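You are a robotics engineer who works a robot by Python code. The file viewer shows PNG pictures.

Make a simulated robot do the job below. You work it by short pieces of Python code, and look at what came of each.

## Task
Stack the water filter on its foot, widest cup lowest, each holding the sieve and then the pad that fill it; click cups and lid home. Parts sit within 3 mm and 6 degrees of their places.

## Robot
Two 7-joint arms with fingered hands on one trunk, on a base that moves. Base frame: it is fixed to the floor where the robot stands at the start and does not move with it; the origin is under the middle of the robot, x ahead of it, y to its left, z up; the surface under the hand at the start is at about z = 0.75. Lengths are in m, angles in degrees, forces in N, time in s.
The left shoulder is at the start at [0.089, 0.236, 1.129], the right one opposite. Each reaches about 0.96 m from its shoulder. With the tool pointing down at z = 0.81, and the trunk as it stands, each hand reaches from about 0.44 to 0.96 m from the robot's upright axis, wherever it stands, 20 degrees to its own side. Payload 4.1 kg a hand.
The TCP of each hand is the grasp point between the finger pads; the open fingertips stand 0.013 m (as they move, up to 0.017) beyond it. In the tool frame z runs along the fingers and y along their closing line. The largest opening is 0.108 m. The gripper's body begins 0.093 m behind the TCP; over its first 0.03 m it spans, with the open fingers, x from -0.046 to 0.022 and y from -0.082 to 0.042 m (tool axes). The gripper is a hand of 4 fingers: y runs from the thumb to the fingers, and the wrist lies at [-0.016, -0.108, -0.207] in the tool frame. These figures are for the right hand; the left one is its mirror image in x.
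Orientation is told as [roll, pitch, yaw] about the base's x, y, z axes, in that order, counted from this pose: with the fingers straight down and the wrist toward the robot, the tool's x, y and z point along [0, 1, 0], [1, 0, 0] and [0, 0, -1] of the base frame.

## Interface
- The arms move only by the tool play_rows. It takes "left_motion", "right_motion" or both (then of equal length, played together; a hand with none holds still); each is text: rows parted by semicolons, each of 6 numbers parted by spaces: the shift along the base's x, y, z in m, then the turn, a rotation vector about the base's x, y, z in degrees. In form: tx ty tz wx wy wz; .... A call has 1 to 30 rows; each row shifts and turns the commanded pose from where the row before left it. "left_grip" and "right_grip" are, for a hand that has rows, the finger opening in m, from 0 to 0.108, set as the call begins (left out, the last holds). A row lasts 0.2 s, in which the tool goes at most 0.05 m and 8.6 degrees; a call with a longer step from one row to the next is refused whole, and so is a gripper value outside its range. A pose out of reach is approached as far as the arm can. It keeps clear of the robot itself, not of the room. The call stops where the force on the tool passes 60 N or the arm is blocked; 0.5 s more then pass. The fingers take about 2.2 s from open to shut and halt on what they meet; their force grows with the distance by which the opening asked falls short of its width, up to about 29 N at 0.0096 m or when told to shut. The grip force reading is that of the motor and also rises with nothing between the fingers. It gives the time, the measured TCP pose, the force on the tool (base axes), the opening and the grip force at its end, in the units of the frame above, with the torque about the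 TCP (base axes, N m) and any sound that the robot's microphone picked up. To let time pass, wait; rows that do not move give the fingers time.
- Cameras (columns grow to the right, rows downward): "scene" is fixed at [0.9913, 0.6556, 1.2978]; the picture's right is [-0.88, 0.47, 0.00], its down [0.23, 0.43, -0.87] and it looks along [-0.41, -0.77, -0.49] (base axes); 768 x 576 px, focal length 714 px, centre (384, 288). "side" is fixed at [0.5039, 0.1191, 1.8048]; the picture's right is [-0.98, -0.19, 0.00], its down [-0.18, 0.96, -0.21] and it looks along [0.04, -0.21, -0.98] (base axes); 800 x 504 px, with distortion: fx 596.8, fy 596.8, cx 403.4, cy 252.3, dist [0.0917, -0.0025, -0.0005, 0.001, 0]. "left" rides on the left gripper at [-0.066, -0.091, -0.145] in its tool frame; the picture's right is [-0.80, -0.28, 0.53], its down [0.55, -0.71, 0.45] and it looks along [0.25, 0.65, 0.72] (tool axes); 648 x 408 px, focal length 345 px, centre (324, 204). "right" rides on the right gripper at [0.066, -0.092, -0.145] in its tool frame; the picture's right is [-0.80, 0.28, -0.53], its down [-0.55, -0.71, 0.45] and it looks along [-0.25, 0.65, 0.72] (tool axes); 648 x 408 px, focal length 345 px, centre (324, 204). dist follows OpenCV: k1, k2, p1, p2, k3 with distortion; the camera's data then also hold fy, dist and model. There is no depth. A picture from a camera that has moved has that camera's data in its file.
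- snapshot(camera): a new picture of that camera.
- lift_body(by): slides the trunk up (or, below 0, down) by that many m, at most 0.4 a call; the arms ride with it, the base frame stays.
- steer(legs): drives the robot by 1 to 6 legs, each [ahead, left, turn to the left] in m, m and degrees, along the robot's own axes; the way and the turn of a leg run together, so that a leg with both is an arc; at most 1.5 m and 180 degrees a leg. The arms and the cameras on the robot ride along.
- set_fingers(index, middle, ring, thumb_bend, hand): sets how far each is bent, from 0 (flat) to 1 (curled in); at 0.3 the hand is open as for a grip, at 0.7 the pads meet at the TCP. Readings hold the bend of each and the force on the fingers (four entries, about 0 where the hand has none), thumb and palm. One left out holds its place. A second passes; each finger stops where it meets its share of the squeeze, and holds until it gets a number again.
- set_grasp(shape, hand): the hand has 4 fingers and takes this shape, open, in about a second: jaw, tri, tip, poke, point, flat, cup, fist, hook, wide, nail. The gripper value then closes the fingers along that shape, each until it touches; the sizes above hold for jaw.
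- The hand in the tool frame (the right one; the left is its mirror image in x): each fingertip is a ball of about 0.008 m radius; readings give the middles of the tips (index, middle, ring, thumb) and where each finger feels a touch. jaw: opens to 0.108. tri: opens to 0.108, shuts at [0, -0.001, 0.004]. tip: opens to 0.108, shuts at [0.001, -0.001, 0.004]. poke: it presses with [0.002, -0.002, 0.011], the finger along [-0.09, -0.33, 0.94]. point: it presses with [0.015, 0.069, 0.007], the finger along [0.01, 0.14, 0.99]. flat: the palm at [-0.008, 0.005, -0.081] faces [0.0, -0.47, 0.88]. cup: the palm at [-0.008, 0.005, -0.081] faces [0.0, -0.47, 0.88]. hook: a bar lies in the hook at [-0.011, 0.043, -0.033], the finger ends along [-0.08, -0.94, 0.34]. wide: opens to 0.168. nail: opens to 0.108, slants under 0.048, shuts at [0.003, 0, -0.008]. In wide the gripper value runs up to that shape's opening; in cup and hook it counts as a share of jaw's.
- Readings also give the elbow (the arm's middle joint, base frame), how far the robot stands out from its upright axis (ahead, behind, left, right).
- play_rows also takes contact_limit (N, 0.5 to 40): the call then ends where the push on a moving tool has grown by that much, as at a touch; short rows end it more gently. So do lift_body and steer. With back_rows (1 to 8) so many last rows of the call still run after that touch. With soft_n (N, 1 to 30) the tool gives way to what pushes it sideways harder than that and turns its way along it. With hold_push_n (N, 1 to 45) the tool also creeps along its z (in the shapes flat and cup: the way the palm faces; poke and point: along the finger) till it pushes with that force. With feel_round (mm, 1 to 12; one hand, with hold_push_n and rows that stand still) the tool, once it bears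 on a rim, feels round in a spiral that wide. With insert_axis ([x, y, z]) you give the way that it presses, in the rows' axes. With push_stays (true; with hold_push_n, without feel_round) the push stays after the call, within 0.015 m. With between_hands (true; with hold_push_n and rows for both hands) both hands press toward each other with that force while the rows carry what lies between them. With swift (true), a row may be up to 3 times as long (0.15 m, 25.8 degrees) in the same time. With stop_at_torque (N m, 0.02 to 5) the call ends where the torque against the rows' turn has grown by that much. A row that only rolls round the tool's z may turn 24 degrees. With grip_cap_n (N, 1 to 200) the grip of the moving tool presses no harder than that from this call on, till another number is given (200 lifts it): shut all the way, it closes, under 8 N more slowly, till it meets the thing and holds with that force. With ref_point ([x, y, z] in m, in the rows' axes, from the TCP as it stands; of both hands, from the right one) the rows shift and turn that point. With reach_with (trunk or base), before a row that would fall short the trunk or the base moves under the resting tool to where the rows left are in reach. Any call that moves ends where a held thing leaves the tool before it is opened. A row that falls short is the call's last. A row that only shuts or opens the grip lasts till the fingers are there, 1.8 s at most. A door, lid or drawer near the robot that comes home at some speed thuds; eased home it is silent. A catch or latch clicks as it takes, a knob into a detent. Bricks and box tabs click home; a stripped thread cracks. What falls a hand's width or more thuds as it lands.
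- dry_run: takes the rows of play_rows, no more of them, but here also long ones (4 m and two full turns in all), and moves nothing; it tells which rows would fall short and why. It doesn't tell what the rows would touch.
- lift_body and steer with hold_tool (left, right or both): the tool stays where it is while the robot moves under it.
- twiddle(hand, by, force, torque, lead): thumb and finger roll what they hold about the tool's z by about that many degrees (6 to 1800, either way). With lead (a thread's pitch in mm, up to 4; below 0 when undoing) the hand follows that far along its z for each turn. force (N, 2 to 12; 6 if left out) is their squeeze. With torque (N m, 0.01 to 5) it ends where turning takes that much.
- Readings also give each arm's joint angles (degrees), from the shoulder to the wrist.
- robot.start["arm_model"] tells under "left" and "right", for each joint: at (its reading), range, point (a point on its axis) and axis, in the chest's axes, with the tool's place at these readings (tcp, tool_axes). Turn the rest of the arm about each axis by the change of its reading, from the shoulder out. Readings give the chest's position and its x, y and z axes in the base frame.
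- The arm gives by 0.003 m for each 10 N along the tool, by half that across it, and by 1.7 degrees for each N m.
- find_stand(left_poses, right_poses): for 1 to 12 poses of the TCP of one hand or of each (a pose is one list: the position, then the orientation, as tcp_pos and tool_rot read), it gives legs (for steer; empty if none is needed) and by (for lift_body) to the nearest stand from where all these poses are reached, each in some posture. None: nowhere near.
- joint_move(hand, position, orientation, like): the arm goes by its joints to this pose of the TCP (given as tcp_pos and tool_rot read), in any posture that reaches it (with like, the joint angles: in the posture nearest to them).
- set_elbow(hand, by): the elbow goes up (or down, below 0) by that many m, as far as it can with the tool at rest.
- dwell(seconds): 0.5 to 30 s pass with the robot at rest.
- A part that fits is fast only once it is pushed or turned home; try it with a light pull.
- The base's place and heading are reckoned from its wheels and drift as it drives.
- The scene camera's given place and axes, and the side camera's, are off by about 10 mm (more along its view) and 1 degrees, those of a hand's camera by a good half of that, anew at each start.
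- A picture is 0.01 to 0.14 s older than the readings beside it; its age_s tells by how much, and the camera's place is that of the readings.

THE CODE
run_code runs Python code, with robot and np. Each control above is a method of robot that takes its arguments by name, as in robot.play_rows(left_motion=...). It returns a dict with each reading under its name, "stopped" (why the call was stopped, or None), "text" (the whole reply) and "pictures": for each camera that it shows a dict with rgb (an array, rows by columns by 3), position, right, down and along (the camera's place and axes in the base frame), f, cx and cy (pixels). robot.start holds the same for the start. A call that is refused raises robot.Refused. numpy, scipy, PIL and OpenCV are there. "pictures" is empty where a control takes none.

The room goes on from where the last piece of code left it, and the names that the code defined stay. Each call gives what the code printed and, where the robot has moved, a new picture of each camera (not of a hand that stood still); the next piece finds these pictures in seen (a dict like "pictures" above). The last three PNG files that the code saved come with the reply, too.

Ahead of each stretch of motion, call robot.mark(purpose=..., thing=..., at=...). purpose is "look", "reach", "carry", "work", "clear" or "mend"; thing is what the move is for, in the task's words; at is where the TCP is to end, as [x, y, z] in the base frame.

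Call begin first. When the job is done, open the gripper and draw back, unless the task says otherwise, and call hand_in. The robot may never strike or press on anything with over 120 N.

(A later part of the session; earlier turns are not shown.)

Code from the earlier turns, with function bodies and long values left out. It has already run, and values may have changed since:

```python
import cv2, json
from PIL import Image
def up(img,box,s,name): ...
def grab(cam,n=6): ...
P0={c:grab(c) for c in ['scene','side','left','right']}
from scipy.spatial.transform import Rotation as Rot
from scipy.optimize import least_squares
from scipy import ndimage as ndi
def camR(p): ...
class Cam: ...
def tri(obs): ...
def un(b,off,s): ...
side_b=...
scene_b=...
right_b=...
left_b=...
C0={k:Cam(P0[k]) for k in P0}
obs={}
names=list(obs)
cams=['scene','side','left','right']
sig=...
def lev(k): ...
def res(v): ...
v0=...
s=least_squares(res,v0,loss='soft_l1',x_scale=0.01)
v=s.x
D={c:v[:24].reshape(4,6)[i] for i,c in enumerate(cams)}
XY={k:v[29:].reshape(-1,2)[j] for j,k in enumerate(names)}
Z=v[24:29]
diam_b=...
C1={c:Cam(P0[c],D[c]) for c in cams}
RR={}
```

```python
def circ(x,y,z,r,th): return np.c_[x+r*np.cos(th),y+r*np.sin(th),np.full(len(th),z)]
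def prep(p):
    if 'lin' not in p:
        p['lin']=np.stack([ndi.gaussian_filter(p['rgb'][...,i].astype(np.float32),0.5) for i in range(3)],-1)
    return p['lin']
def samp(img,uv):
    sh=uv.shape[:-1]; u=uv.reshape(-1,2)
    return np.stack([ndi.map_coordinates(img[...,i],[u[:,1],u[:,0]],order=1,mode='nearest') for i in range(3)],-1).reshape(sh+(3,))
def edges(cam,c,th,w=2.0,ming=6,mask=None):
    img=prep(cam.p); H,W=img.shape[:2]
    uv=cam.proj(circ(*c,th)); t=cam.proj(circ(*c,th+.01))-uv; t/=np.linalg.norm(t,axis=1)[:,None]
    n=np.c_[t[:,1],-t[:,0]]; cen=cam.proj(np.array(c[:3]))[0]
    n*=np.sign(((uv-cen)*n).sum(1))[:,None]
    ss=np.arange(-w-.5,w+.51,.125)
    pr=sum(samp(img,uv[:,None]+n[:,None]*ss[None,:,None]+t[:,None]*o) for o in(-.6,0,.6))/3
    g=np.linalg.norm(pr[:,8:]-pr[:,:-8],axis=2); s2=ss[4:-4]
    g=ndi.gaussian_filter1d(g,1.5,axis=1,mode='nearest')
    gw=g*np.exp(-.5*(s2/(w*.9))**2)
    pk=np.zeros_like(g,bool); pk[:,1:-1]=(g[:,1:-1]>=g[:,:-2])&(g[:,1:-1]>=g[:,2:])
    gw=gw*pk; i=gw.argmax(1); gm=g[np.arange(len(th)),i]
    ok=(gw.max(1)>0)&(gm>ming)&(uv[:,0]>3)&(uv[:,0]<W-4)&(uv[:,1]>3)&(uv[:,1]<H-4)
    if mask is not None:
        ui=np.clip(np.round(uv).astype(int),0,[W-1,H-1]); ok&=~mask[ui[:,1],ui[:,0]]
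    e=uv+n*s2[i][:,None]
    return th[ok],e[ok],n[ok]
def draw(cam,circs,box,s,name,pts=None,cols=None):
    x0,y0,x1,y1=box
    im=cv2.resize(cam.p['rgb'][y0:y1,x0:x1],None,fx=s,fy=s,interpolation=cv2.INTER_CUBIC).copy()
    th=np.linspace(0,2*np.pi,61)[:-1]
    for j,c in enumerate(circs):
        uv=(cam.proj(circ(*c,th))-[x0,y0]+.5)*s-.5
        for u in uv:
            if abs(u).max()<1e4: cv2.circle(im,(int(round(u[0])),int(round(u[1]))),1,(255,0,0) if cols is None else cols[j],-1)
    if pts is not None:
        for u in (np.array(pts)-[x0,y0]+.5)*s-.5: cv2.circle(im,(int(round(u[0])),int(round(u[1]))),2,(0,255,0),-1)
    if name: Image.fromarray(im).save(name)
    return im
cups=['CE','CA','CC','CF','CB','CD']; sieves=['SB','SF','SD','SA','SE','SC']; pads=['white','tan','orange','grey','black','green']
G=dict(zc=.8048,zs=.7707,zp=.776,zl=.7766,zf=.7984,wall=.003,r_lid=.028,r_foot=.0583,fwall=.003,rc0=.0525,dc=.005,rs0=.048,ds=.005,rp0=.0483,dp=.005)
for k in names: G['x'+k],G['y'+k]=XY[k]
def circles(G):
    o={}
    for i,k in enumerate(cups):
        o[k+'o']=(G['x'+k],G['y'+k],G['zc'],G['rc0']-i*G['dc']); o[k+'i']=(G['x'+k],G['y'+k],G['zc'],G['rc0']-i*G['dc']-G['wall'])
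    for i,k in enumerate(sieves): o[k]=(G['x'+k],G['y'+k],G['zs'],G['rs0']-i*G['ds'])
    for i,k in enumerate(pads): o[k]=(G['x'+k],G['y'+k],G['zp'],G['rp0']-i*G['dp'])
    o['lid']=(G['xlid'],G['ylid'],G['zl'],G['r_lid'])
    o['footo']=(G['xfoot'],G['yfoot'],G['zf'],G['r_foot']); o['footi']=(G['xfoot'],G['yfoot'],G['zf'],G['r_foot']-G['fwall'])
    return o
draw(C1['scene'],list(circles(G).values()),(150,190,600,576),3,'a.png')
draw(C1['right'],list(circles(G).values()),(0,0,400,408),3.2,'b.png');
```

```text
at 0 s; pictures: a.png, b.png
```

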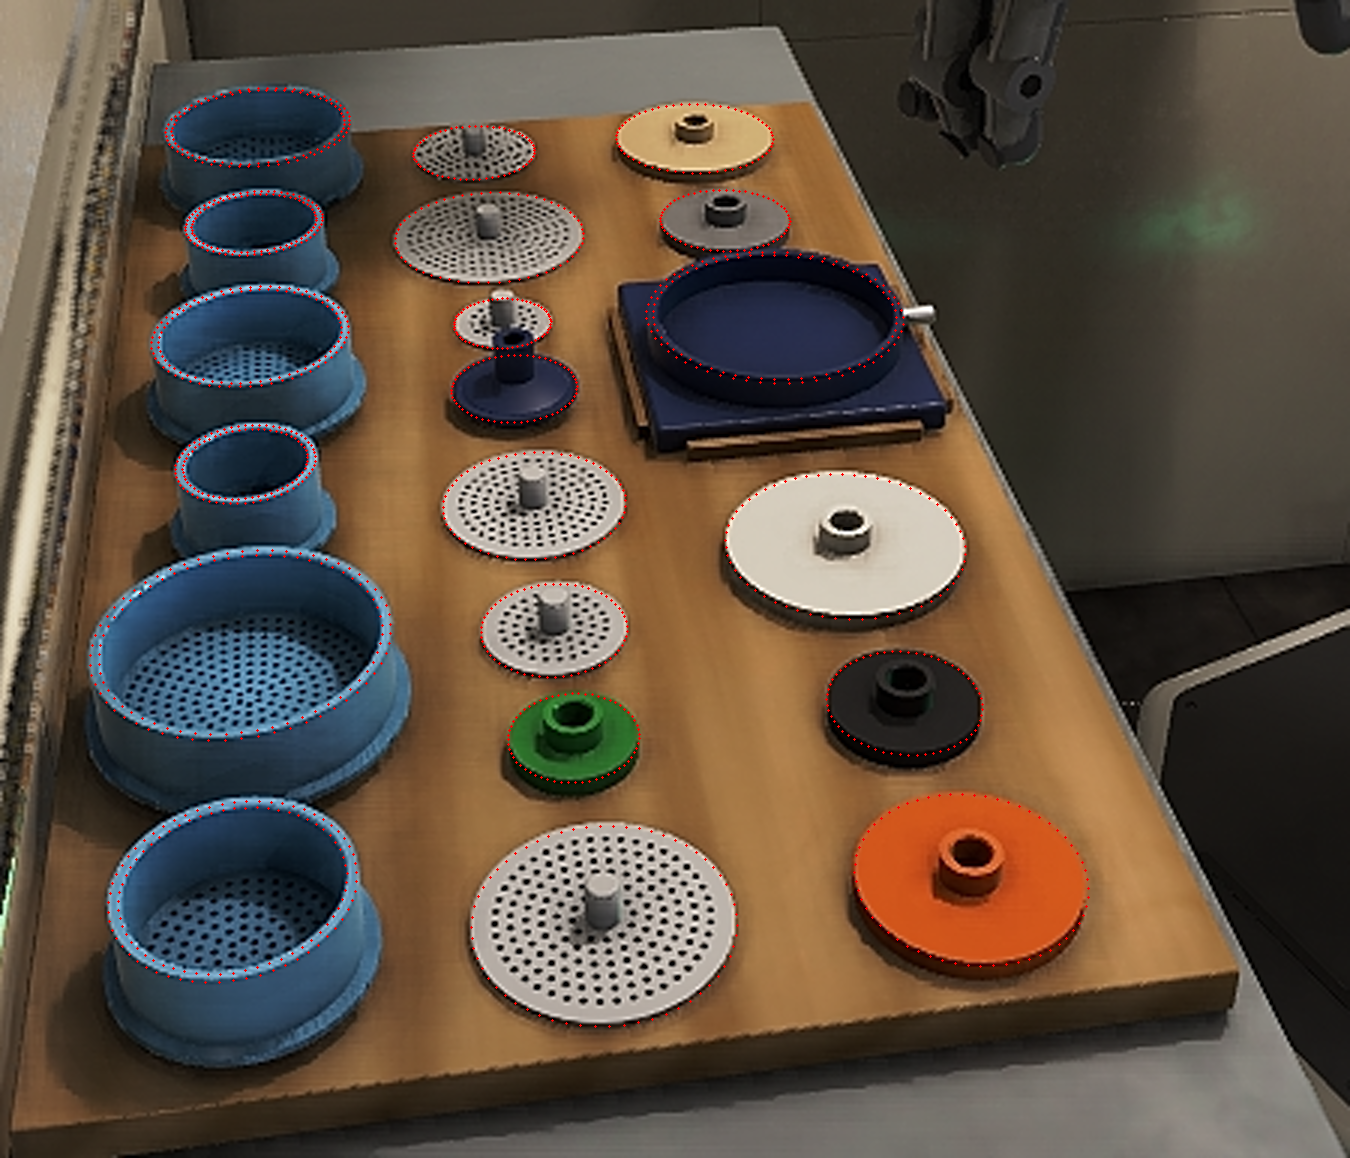

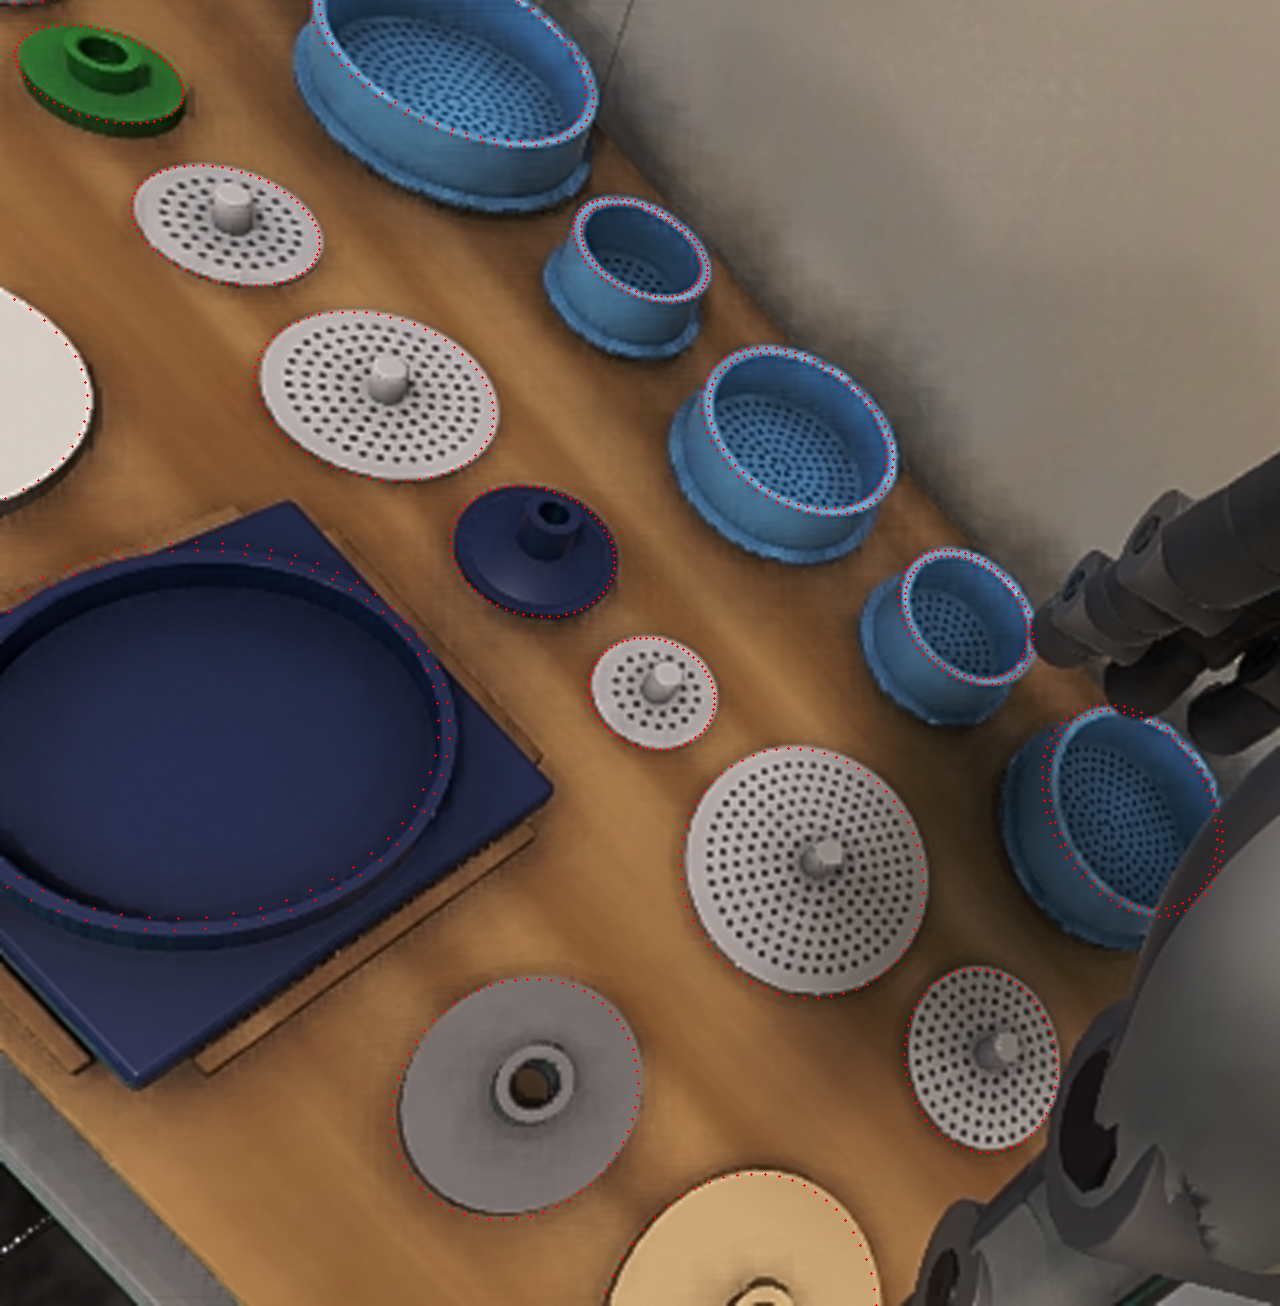

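```python
def handmask(p,cam):
    H,W=p['rgb'].shape[:2]; m=np.zeros((H,W),np.uint8)
    poly=np.array([[648,170],[480,108],[420,110],[365,150],[320,185],[320,210],[355,228],[378,240],[350,305],[325,335],[285,380],[280,408],[648,408]])
    if cam=='left': poly=np.c_[647-poly[:,0],poly[:,1]]
    cv2.fillPoly(m,[poly.astype(np.int32)],1); return cv2.dilate(m,np.ones((9,9)))>0
ms=np.zeros((504,800),np.uint8); cv2.fillPoly(ms,[np.array([[383,140],[385,95],[420,70],[520,70],[520,150],[475,152],[455,135],[425,130],[410,148]])],1); cv2.fillPoly(ms,[np.array([[190,504],[190,450],[235,440],[265,458],[310,460],[345,425],[385,425],[385,504]])],1)
views=[dict(cam='scene',p=P0['scene'],mask=None),dict(cam='side',p=P0['side'],mask=ms>0),dict(cam='left',p=P0['left'],mask=handmask(P0['left'],'left')),dict(cam='right',p=P0['right'],mask=handmask(P0['right'],'right'))]
TH=np.linspace(0,2*np.pi,49)[:-1]
def collect(views,G,D,w,circles=circles):
    M=[]; cs=circles(G)
    for vi,v in enumerate(views):
        cam=Cam(v['p'],D[v['cam']])
        for k,c in cs.items():
            if 'only' in v and k not in v['only']: continue
            if 'skip' in v and k in v['skip']: continue
            if (np.array(c[:3])-cam.t)@cam.R[2]<0.05: continue
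            th,e,n=edges(cam,c,TH,w=w,mask=v['mask'])
            if len(th)>5: M.append((vi,k,th,e,n))
    return M
def BA(views,G,D,free,w,circles=circles,freecams=cams,wt=0.6,extra=None):
    M=collect(views,G,D,w,circles); nc=len(freecams)
    def unpack(v):
        G2=dict(G); D2=dict(D)
        for i,c in enumerate(freecams): D2[c]=v[6*i:6*i+6]
        for i,k in enumerate(free): G2[k]=v[6*nc+i]
        return G2,D2
    def f(v):
        G2,D2=unpack(v); cs=circles(G2); CC=[Cam(x['p'],D2[x['cam']]) for x in views]
        r=[((CC[vi].proj(circ(*cs[k],th))-e)*n).sum(1) for vi,k,th,e,n in M]
        r=np.concatenate(r); r=np.sign(r)*np.sqrt(np.log1p((r/.35)**2))*.35/wt
        pr=[D2[c]/sig[c] for c in freecams]+[(v[6*nc:]-v0[6*nc:])/.05]
        if extra: pr.append(extra(G2,D2))
        return np.concatenate([r]+pr)
    v0=np.r_[np.concatenate([D[c] for c in freecams]) if nc else [],[G[k] for k in free]]
    s=least_squares(f,v0,x_scale=.001,max_nfev=25)
    G2,D2=unpack(s.x); n=sum(len(m[2]) for m in M)
    cov=np.linalg.pinv(s.jac.T@s.jac)
    return G2,D2,np.median(abs(s.fun[:n]))*wt,np.sqrt(np.diag(cov))
import time; t0=time.time()
for w in (2.0,1.3,1.0):
    G,D,e,sd=BA(views,G,D,list(G),w); print(e,time.time()-t0)
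for c in cams: print(c,np.round(D[c][:3]*1e3,1),np.round(np.degrees(D[c][3:]),2))
print({k:round(v*1e3,1) for k,v in G.items()}); print(np.round(sd*1e3,1))
C1={c:Cam(P0[c],D[c]) for c in cams}
draw(C1['right'],list(circles(G).values()),(0,0,400,408),3.2,'b.png');
```

```text
0.15238063949049568 22.251139163970947
0.14061403041145504 35.197674036026
0.12450108544015563 50.38232469558716
scene [6.4 1.1 0.1] [ 0.63 -0.28  0.22]
side [ 8.2 -0.7 -5.7] [-0.23  0.37  0.19]
left [0.1 0.3 0.8] [-0.18 -0.04 -0.21]
right [ 1.5 -2.2  7.1] [-0.28 -0.55 -0.21]
{'zc': np.float64(805.7), 'zs': np.float64(771.3), 'zp': np.float64(776.3), 'zl': np.float64(777.1), 'zf': np.float64(797.6), 'wall': np.float64(4.2), 'r_lid': np.float64(28.1), 'r_foot': np.float64(56.3), 'fwall': np.float64(0.1), 'rc0': np.float64(53.2), 'dc': np.float64(5.0), 'rs0': np.float64(48.1), 'ds': np.float64(5.0), 'rp0': np.float64(48.2), 'dp': np.float64(5.0), 'xCA': np.float64(706.7), 'yCA': np.float64(-348.3), 'xCB': np.float64(741.9), 'yCB': np.float64(-246.8), 'xCC': np.float64(775.9), 'yCC': np.float64(-146.6), 'xCD': np.float64(808.4), 'yCD': np.float64(-51.1), 'xCE': np.float64(844.1), 'yCE': np.float64(53.9), 'xCF': np.float64(883.0), 'yCF': np.float64(168.3), 'xSA': np.float64(592.0), 'ySA': np.float64(-332.9), 'xSB': np.float64(623.4), 'ySB': np.float64(-240.5), 'xSC': np.float64(651.6), 'ySC': np.float64(-157.3), 'xSD': np.float64(699.4), 'ySD': np.float64(-16.8), 'xSE': np.float64(726.0), 'ySE': np.float64(61.7), 'xSF': np.float64(774.5), 'ySF': np.float64(204.0), 'xtan': np.float64(480.4), 'ytan': np.float64(-284.6), 'xgrey': np.float64(511.9), 'ygrey': np.float64(-192.0), 'xwhite': np.float64(601.6), 'ywhite': np.float64(72.1), 'xblack': np.float64(633.1), 'yblack': np.float64(164.8), 'xorange': np.float64(661.4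), 'yorange': np.float64(247.8), 'xgreen': np.float64(747.9), 'ygreen': np.float64(125.8), 'xlid': np.float64(673.0), 'ylid': np.float64(-94.2), 'xfoot': np.float64(555.5), 'yfoot': np.float64(-65.2)}
[4.3 4.4 7.4 0.4 3.8 2.3 3.7 3.3 6.7 2.1 2.7 4.2 3.  2.7 3.6 2.9 2.5 3.3
 2.9 3.2 3.8 2.6 2.4 3.1 5.  5.2 5.2 5.2 5.  0.1 0.3 0.5 0.2 0.5 0.  0.5
 0.1 0.5 0.1 4.1 4.5 4.1 3.8 4.1 3.2 4.2 2.9 4.4 2.9 4.6 3.2 3.7 4.4 3.6
 3.7 3.5 3.2 3.6 2.7 3.7 2.7 3.9 3.2 3.5 4.  3.3 3.4 3.2 2.6 3.3 2.9 3.4
 3.3 3.8 2.9 3.5 2.9 3.2 2.8]
at 0 s; pictures: b.png
```

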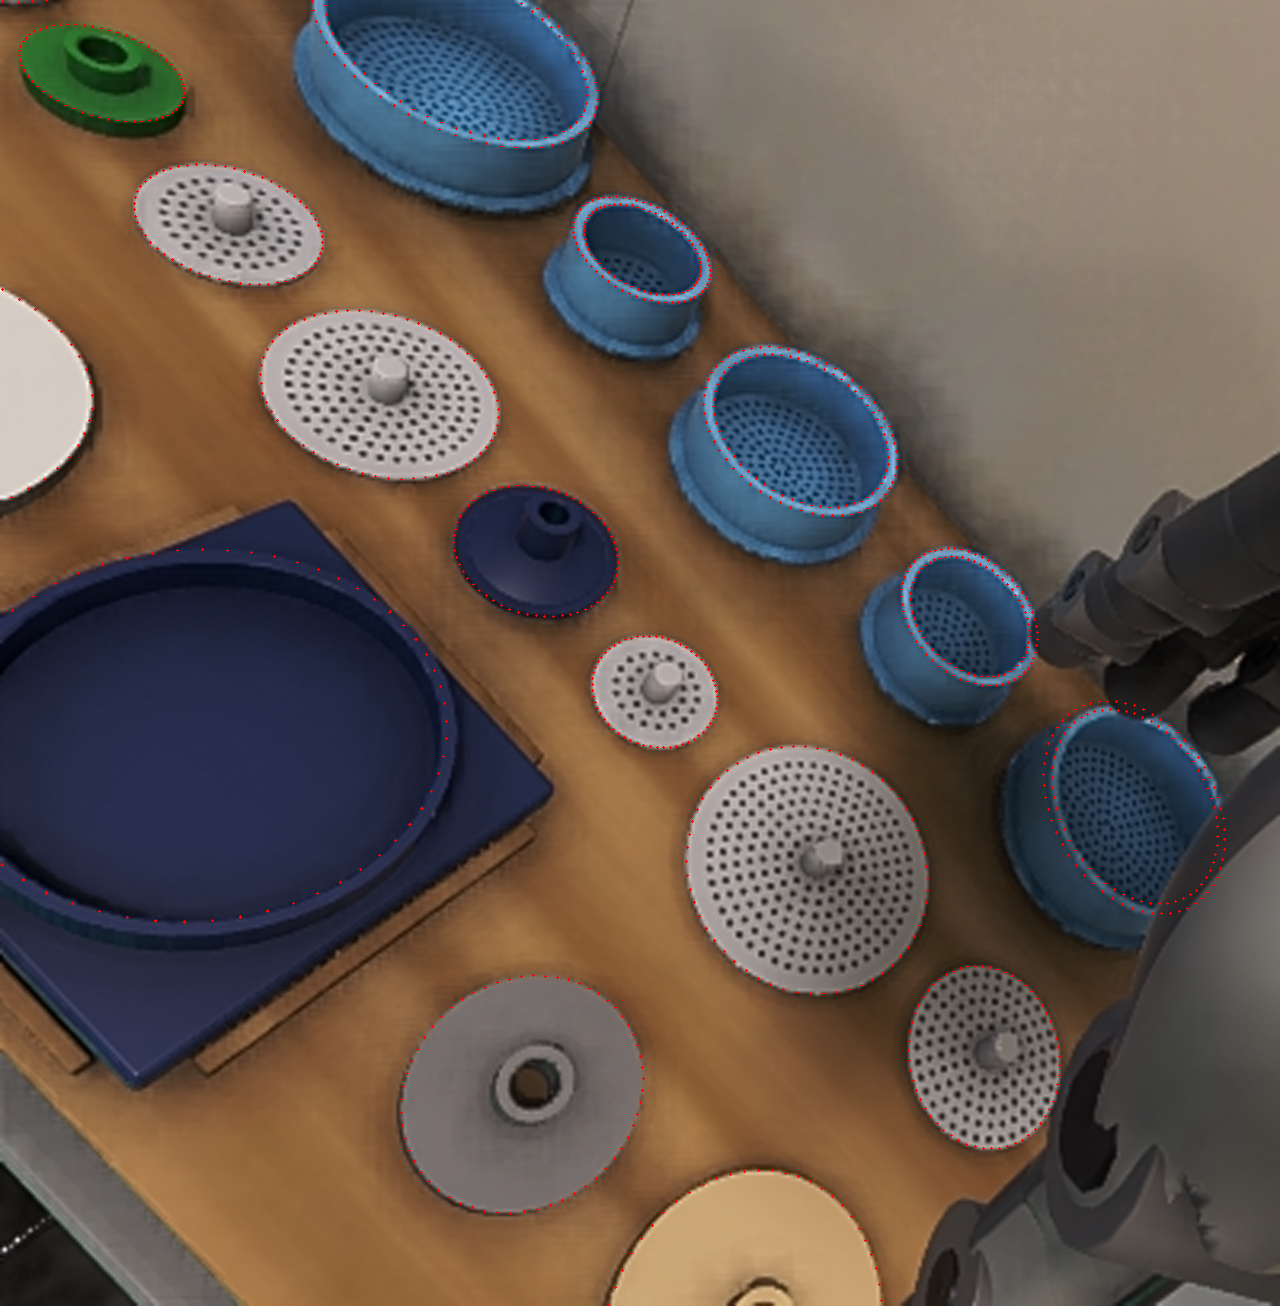

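```python
def fitone(views,D,c0,dr=None,ws=(3,2,1.2),fix=(),TH=np.linspace(0,2*np.pi,73)[:-1],arc=None):
    """fit (x,y,z,r[,r-dr]) of one horizontal circle or ring"""
    c=np.array(c0,float); CC=[Cam(v['p'],D[v['cam']]) if 'C' not in v else v['C'] for v in views]
    fr=[i for i in range(4) if i not in fix]; offs=[0] if dr is None else [0,-dr]
    for w in ws:
        M=[]
        for cam,v in zip(CC,views):
            th0=TH
            if arc is not None:
                a=np.arctan2(cam.t[1]-c[1],cam.t[0]-c[0]); d=abs((TH-a+np.pi)%(2*np.pi)-np.pi); th0=TH[(d>=np.radians(arc[0]))&(d<=np.radians(arc[1]))]
            for o in offs:
                th,e,n=edges(cam,c+[0,0,0,o],th0,w=w,mask=v.get('mask'),ming=4)
                if len(th)>3:M.append((cam,o,th,e,n))
        def f(v):
            cc=c.copy(); cc[fr]=v
            return np.concatenate([((cam.proj(circ(*(cc+[0,0,0,o]),th))-e)*n).sum(1) for cam,o,th,e,n in M])
        s=least_squares(f,c[fr],loss='cauchy',f_scale=.35,x_scale=.001); c[fr]=s.x
    return c,float(np.median(abs(s.fun))),len(s.fun)
cs=circles(G)
for k in cups:
    c,e,n=fitone(views,D,cs[k+'o'],dr=.0042,ws=(1.5,1.2,1)); print(k,np.round(c*1e3,1),e,n)
c,e,n=fitone(views,D,(.5545,-.0655,.7965,.0595),dr=.004,ws=(1.5,1.2,1)); print('foot',np.round(c*1e3,1),e,n); cf=c
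up(P0['scene']['rgb'],(290,245,480,350),7,'a.png')
up(P0['scene']['rgb'],(295,400,525,540),6,'c.png')
draw(C1['side'],[cs['CAo'],cs['CAi'],cs['CBo'],cs['CBi'],cf,cf-[0,0,0,.004]],(280,60,460,330),5,'b.png');
```

```text
CE [844.   53.8 805.7  53.2] 0.2364974043247987 519
CA [ 707.4 -346.5  808.    47.9] 0.27293010885091074 241
CC [ 775.9 -146.6  805.7   43.2] 0.13548580280033987 431
CF [883.  168.3 805.7  38.2] 0.12978716179023533 431
CB [ 741.9 -246.8  805.6   33.2] 0.13018619564893175 392
CD [808.4 -51.1 805.7  28.2] 0.13139213233000552 576
foot [553.8 -65.6 797.2  59.6] 0.2963599873973935 269
at 0 s; pictures: a.png, c.png, b.png
```

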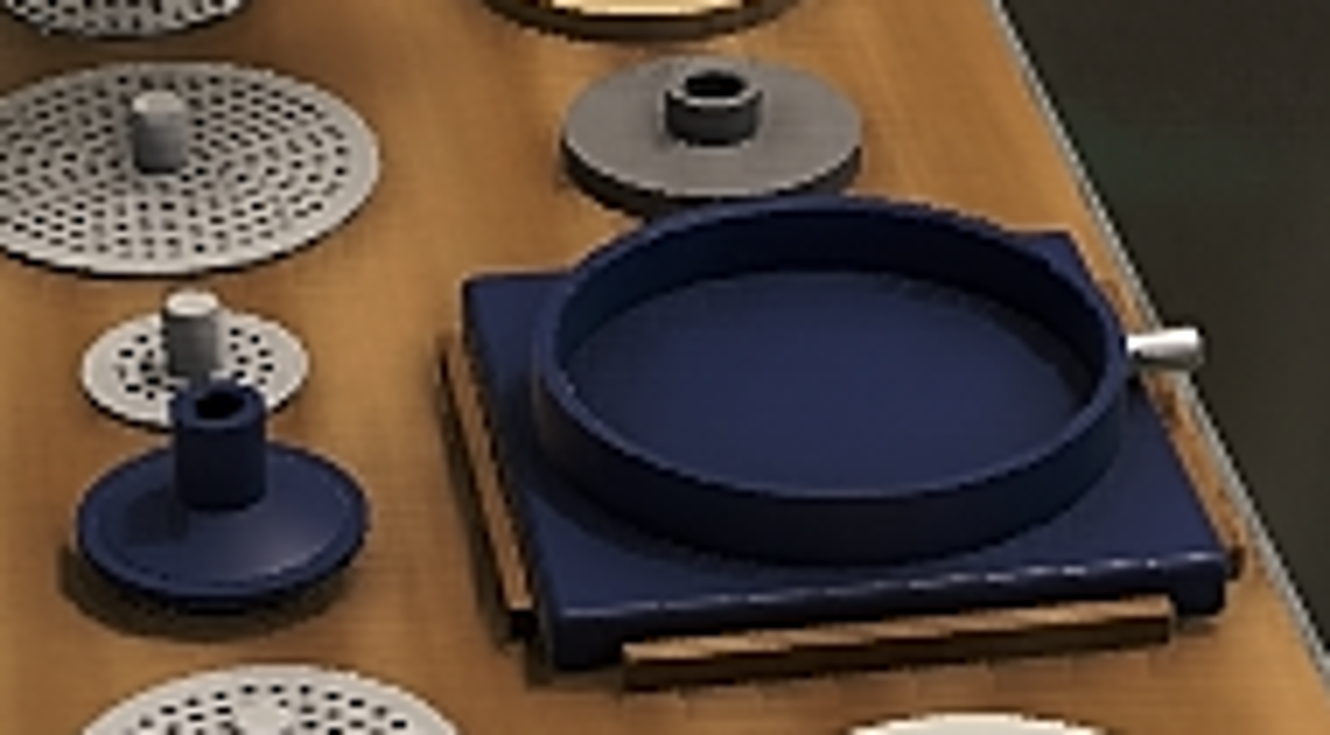

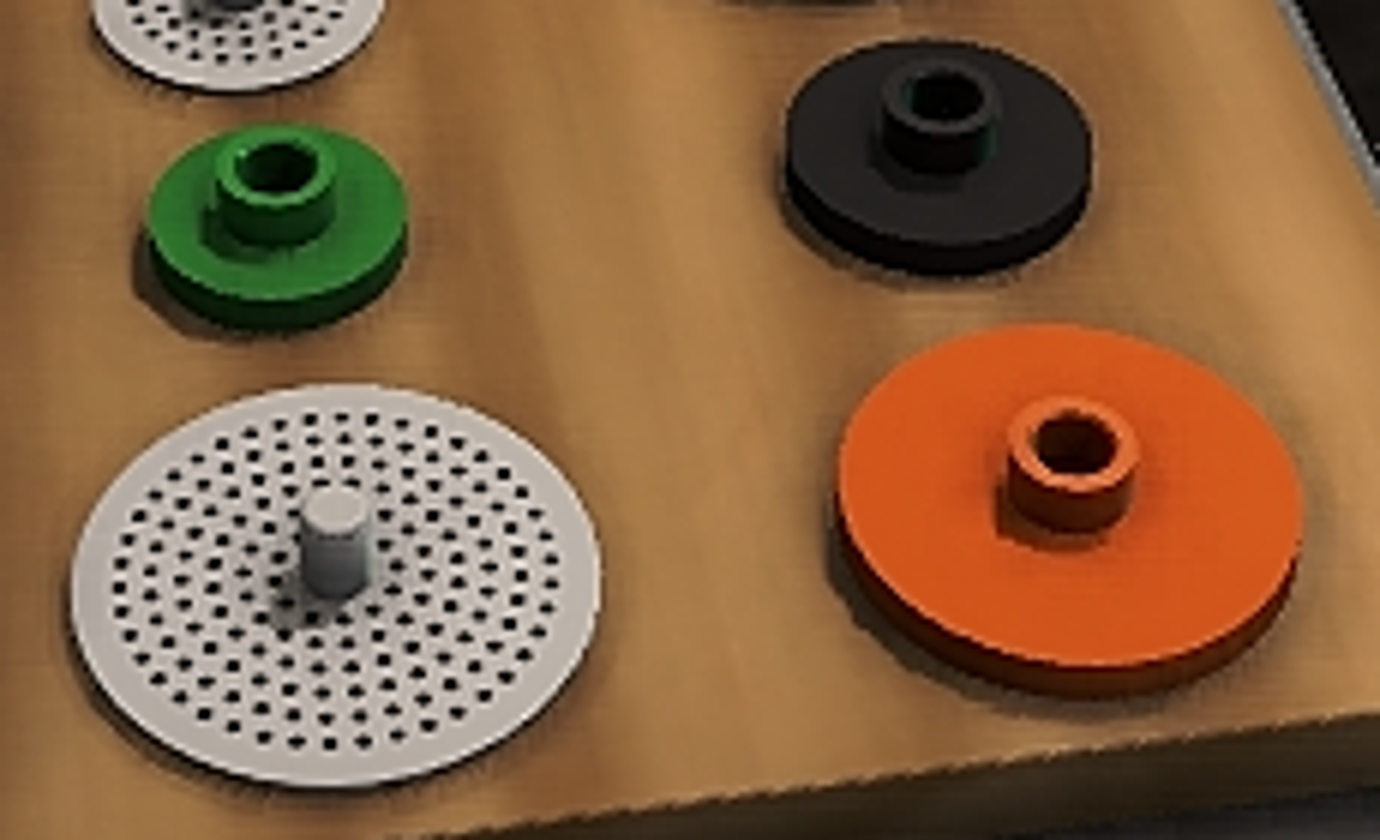

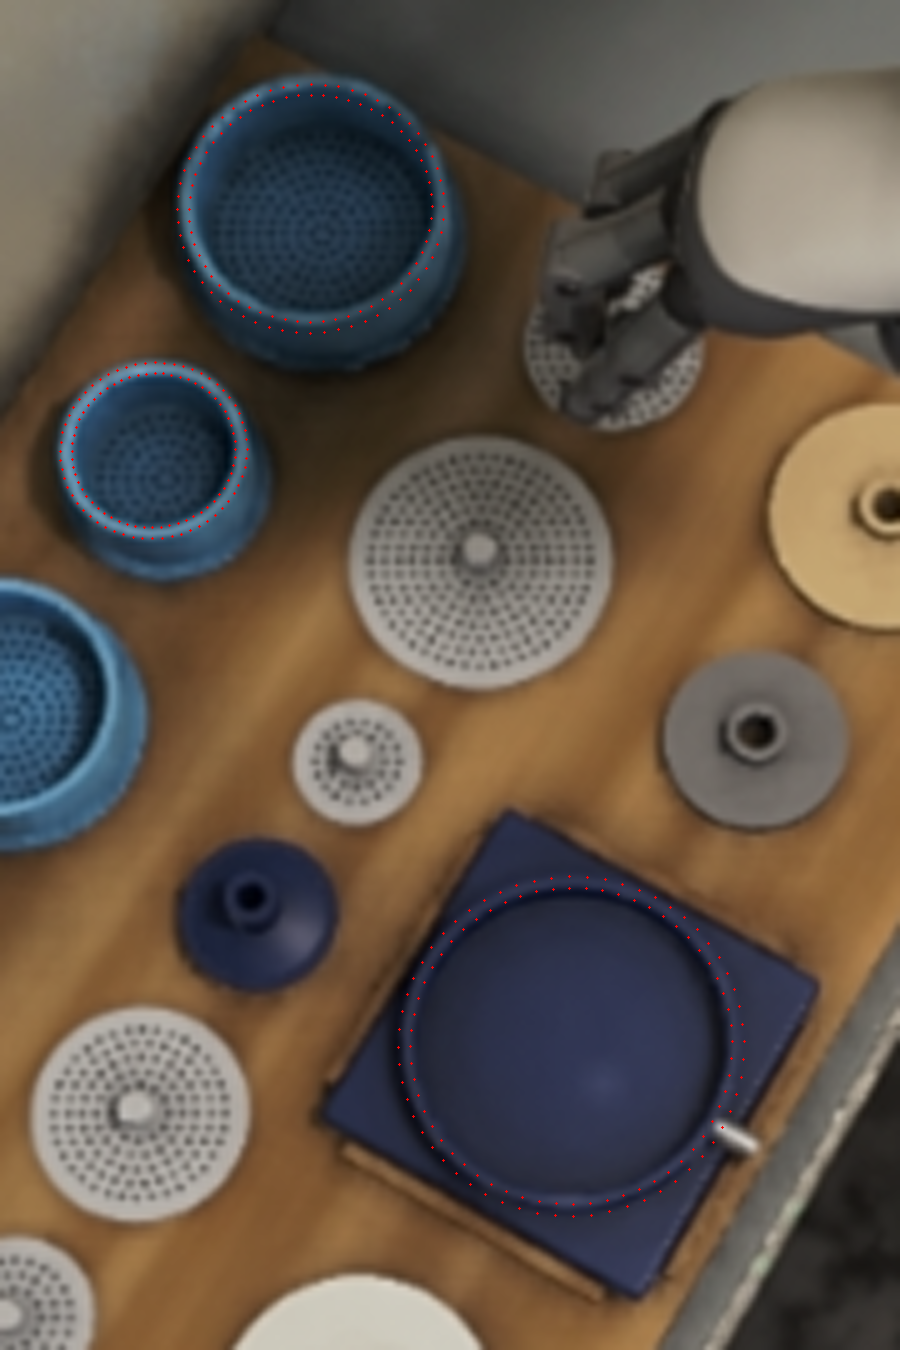

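```python
best=None
for dx in (-.002,0,.002):
  for dy in (-.004,-.002,0,.002):
    c,e,n=fitone(views,D,(G['xCA']+dx,G['yCA']+dy,G['zc'],.0482),dr=.0042,ws=(1.2,1),fix=(2,3))
    if best is None or e<best[1]: best=(c,e,n)
print('CA',np.round(best[0]*1e3,1),best[1:]); G['xCA'],G['yCA']=best[0][:2]
for z0 in (.795,.797,.799):
    c,e,n=fitone(views,D,(.5555,-.065,z0,.0582),dr=.004,ws=(1.2,1,1)); print('foot',np.round(c*1e3,1),e,n)
C1={c:Cam(P0[c],D[c]) for c in cams}
sc=C1['scene']
def hz(cam,k,uv,r=0,side=0):
    """height of point on axis of k (or on near(+1)/far(-1) side at radius r) from pixel row"""
    x,y=G['x'+k],G['y'+k]; d=cam.t[:2]-[x,y]; d/=np.linalg.norm(d); q=np.array([x,y])+side*r*d
    zs=np.linspace(.74,.86,1201); pv=cam.proj(np.c_[np.full(1201,q[0]),np.full(1201,q[1]),zs])
    return zs[np.argmin(np.linalg.norm(pv-uv,axis=1))]
u=lambda b:un(b,(295,400),6); u2=lambda b:un(b,(290,245),7)
print('peg top',hz(sc,'SF',u((335,510))),hz(sc,'SB',u2((159,102))),hz(sc,'SC',u2((190,303))))
print('hub top',hz(sc,'orange',u((1073,441))),hz(sc,'green',u((275,168))),hz(sc,'black',u((940,99))))
print('pad bottom',hz(sc,'orange',u((1080,697)),.0382,1),hz(sc,'green',u((270,335)),.0232,1))
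print('lid knob top',hz(sc,'lid',u2((218,402))),'knob base',hz(sc,'lid',u2((220,511)),.009,1),'lid edge',hz(sc,'lid',u2((220,598)),.028,1),hz(sc,'lid',u2((220,613)),.028,1))
print('foot top',hz(sc,'foot',u2((850,497)),.0582,1),'ring base',hz(sc,'foot',u2((850,563)),.0582,1),'floor',hz(sc,'foot',u2((815,270)),.054,-1))
for k,z,r in (('SF',.787,.006),('SD',.787,.006),('orange',.787,.011),('green',.787,.011),('white',.787,.011),('grey',.787,.011),('orange',.787,.007),('green',.787,.007),('white',.787,.007),('lid',.803,.009),('lid',.803,.005)):
    c,e,n=fitone(views,D,(G['x'+k],G['y'+k],z,r),ws=(1.5,1.2,1),fix=(0,1)); print(k,np.round(c*1e3,1),round(e,2),n)
for i,k in enumerate(cups):
  for z in (.775,.778):
    c,e,n=fitone(views,D,(G['x'+k],G['y'+k],z,.0582-.005*i),ws=(1.5,1.2,1),fix=(0,1),arc=(40,110)); print(k,'flange',np.round(c*1e3,1),round(e,2),n)
# cup floor from the centre hole
print('floor CE',hz(C1['left'],'CE',un((519,388),(370,40),4)),hz(sc,'CE',un((371,433),(170,350),6)),'CC',hz(C1['right'],'CC',un((780,468),(0,0),3.2)))
```

```text
CA [ 706.3 -351.8  805.7   48.2] (0.1844999079848947, 315)
foot [554.6 -66.9 796.1  58.4] 0.26025157681166067 320
foot [554.8 -66.7 795.8  58.4] 0.2716713477073983 185
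foot [554.2 -67.1 798.   58.2] 0.18000585016448392 379
peg top 0.7856 0.7863 0.7861
hub top 0.7867 0.7859 0.7854
pad bottom 0.7693 0.7682
lid knob top 0.8026 knob base 0.7837999999999999 lid edge 0.7766 0.7732
foot top 0.7998999999999999 ring base 0.7853 floor 0.784
SF [774.5 204.  785.9   5.2] 0.13 210
SD [699.4 -16.8 787.1   5.8] 0.36 227
orange [661.4 247.8 786.3  10.5] 0.12 216
green [747.9 125.8 786.6  10.5] 0.11 269
white [601.6  72.1 786.3  10.6] 0.12 178
grey [ 511.9 -192.   786.    10.5] 0.12 188
orange [661.4 247.8 785.5   6.7] 0.21 202
green [747.9 125.8 785.7   6.8] 0.12 285
white [601.6  72.1 785.7   6.7] 0.14 189
lid [673.  -94.2 802.4   9.1] 0.13 195
lid [673.  -94.2 801.8   4.8] 0.12 203
CE flange [844.1  53.9 776.9  58.1] 0.11 99
CE flange [844.1  53.9 776.9  58.1] 0.12 99
CA flange [ 706.3 -351.8  775.4   53.5] 0.24 60
CA flange [ 706.3 -351.8  776.3   53.5] 0.2 64
CC flange [ 775.9 -146.6  776.9   48.1] 0.13 76
CC flange [ 775.9 -146.6  776.9   48.1] 0.14 76
CF flange [883.  168.3 777.3  43.1] 0.14 76
CF flange [883.  168.3 777.3  43.1] 0.13 76
CB flange [ 741.9 -246.8  776.9   38.2] 0.15 75
CB flange [ 741.9 -246.8  776.9   38.2] 0.14 73
CD flange [808.4 -51.1 776.7  33.1] 0.14 105
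CD flange [808.4 -51.1 776.7  33.1] 0.13 105
floor CE 0.7767 0.7781 CC 0.7769
at 0 s; pictures: none, as the robot has not moved
```

```python
G['xfoot'],G['yfoot'],G['zf'],G['r_foot'],G['fwall']=.5542,-.0671,.798,.0582,.004
sd_=C1['side']
ZB=.769
bc=sd_.onz([un(b,(110,50),3) for b in [(52,975),(665,55),(1190,333),(650,1288)]],ZB); print('board',np.round(bc,4))
print(np.round(sc.onz([un(b,(150,190),3) for b in [(8,1132),(1238,968),(808,102)]],ZB),4))
print(np.round(C1['left'].onz([un(b,(370,40),4) for b in [(52,436),(192,1447),(1100,22)]],ZB),4))
nrm=np.array([np.cos(np.radians(-18.8)),np.sin(np.radians(-18.8))]); alo=np.array([-nrm[1],nrm[0]])
print('board n',bc[:,:2]@nrm,'cups n',[round(np.array([G['x'+k],G['y'+k]])@nrm,4) for k in cups])
w=C1['left'].onz([un((0,488),(370,40),4),(325,177)],.75); print('wall',w,w[:,:2]@nrm)
w=sd_.onz([(40,492),(95,420),(370,8)],.75); print('wall',w,w[:,:2]@nrm)
X,e=tri([(sc,np.array([197,138])),(sd_,np.array([164,232]))]); print('rail end',X,e,X[:2]@nrm,X[:2]@alo)
X,e=tri([(sc,np.array([124,151])),(sd_,np.array([112,217])),(C1['left'],np.array([88,118]))]); print('rail mount',X,e,X[:2]@nrm)
Image.fromarray(P0['left']['rgb']).resize((1296,816),Image.BICUBIC).save('a.png')
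Image.fromarray(P0['scene']['rgb']).resize((1536,1152),Image.BICUBIC).save('b.png')
for yaw in (-109,-90,-70,-50):
    print('L',yaw,[ (k,robot.find_stand(left_poses=[[G['x'+k],G['y'+k],.795,0,0,yaw]])['text'][:100]) for k in ('CE','CF','foot')])
for yaw in (71,50,30):
    print('R',yaw,[ (k,robot.find_stand(right_poses=[[G['x'+k],G['y'+k],.795,0,0,yaw]])['text'][:100]) for k in ('CE','CA','CD','foot')])
```

```text
board [[ 0.9594  0.1932  0.769 ]
 [ 0.7478 -0.427   0.769 ]
 [ 0.3923 -0.3078  0.769 ]
 [ 0.5946  0.2926  0.769 ]]
[[ 0.9638  0.1958  0.769 ]
 [ 0.6043  0.3163  0.769 ]
 [ 0.3939 -0.3064  0.769 ]]
[[ 0.9613  0.1939  0.769 ]
 [ 0.6033  0.3153  0.769 ]
 [ 0.8458 -0.145   0.769 ]]
board n [0.84597742 0.84548397 0.47059688 0.4685747 ] cups n [np.float64(0.7817), np.float64(0.782), np.float64(0.7817), np.float64(0.7817), np.float64(0.7818), np.float64(0.7818)]
wall [[0.97165853 0.22623387 0.75      ]
 [1.00620698 0.31472905 0.75      ]] [0.84691241 0.85109871]
wall [[ 1.04458605  0.3949012   0.75      ]
 [ 0.99638515  0.27461551  0.75      ]
 [ 0.7048305  -0.57557235  0.75      ]] [0.86159351 0.85472811 0.8527145 ]
rail end [ 0.82925838 -0.00502774  1.0774751 ] [array([0., 0.]), array([-0., -0.])] 0.7866371034869902 0.26248202017823075
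rail mount [0.82898849 0.15605501 1.15965321] [array([120.3, -59.7]), array([-23.4, 141.5]), array([ 174.6, -225.8])] 0.7344701651140828
L -109 [('CE', 'legs: [[0.15, 0.0, 0.0], [0.0, 0.0, -30.0]]\nby: 0.0'), ('CF', 'legs: [[0.15, 0.075, 0.0], [0.0, 0.0, -30.0]]\nby: -0.1'), ('foot', 'legs: []\nby: 0.0')]
L -90 [('CE', 'legs: [[0.15, 0.0, 0.0], [0.0, 0.0, -15.0]]\nby: 0.0'), ('CF', 'legs: [[0.15, 0.0, 0.0], [0.0, 0.0, -30.0]]\nby: 0.0'), ('foot', 'legs: []\nby: 0.0')]
L -70 [('CE', 'legs: [[0.15, 0.0, 0.0]]\nby: -0.1'), ('CF', 'legs: [[0.15, 0.0, 0.0], [0.0, 0.0, -15.0]]\nby: 0.0'), ('foot', 'legs: []\nby: 0.0')]
L -50 [('CE', 'legs: [[0.15, 0.0, 0.0]]\nby: 0.0'), ('CF', 'legs: [[0.15, 0.0, 0.0]]\nby: -0.1'), ('foot', 'legs: []\nby: 0.0')]
R 71 [('CE', 'legs: [[0.15, 0.0, 0.0], [0.0, 0.0, 15.0]]\nby: 0.0'), ('CA', 'legs: [[0.075, 0.0, 0.0]]\nby: 0.0'), ('CD', 'legs: [[0.15, 0.0, 0.0]]\nby: 0.0'), ('foot', 'legs: []\nby: 0.0')]
R 50 [('CE', 'legs: [[0.15, 0.075, 0.0]]\nby: 0.0'), ('CA', 'legs: [[0.075, 0.0, 0.0]]\nby: 0.0'), ('CD', 'legs: [[0.15, 0.0, 0.0]]\nby: 0.0'), ('foot', 'legs: []\nby: 0.0')]
R 30 [('CE', 'legs: [[0.15, 0.0, 0.0]]\nby: 0.0'), ('CA', 'legs: []\nby: 0.0'), ('CD', 'legs: [[0.075, 0.0, 0.0]]\nby: 0.0'), ('foot', 'legs: []\nby: 0.0')]
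at 0 s; pictures: scene, side, a.png, b.png
```

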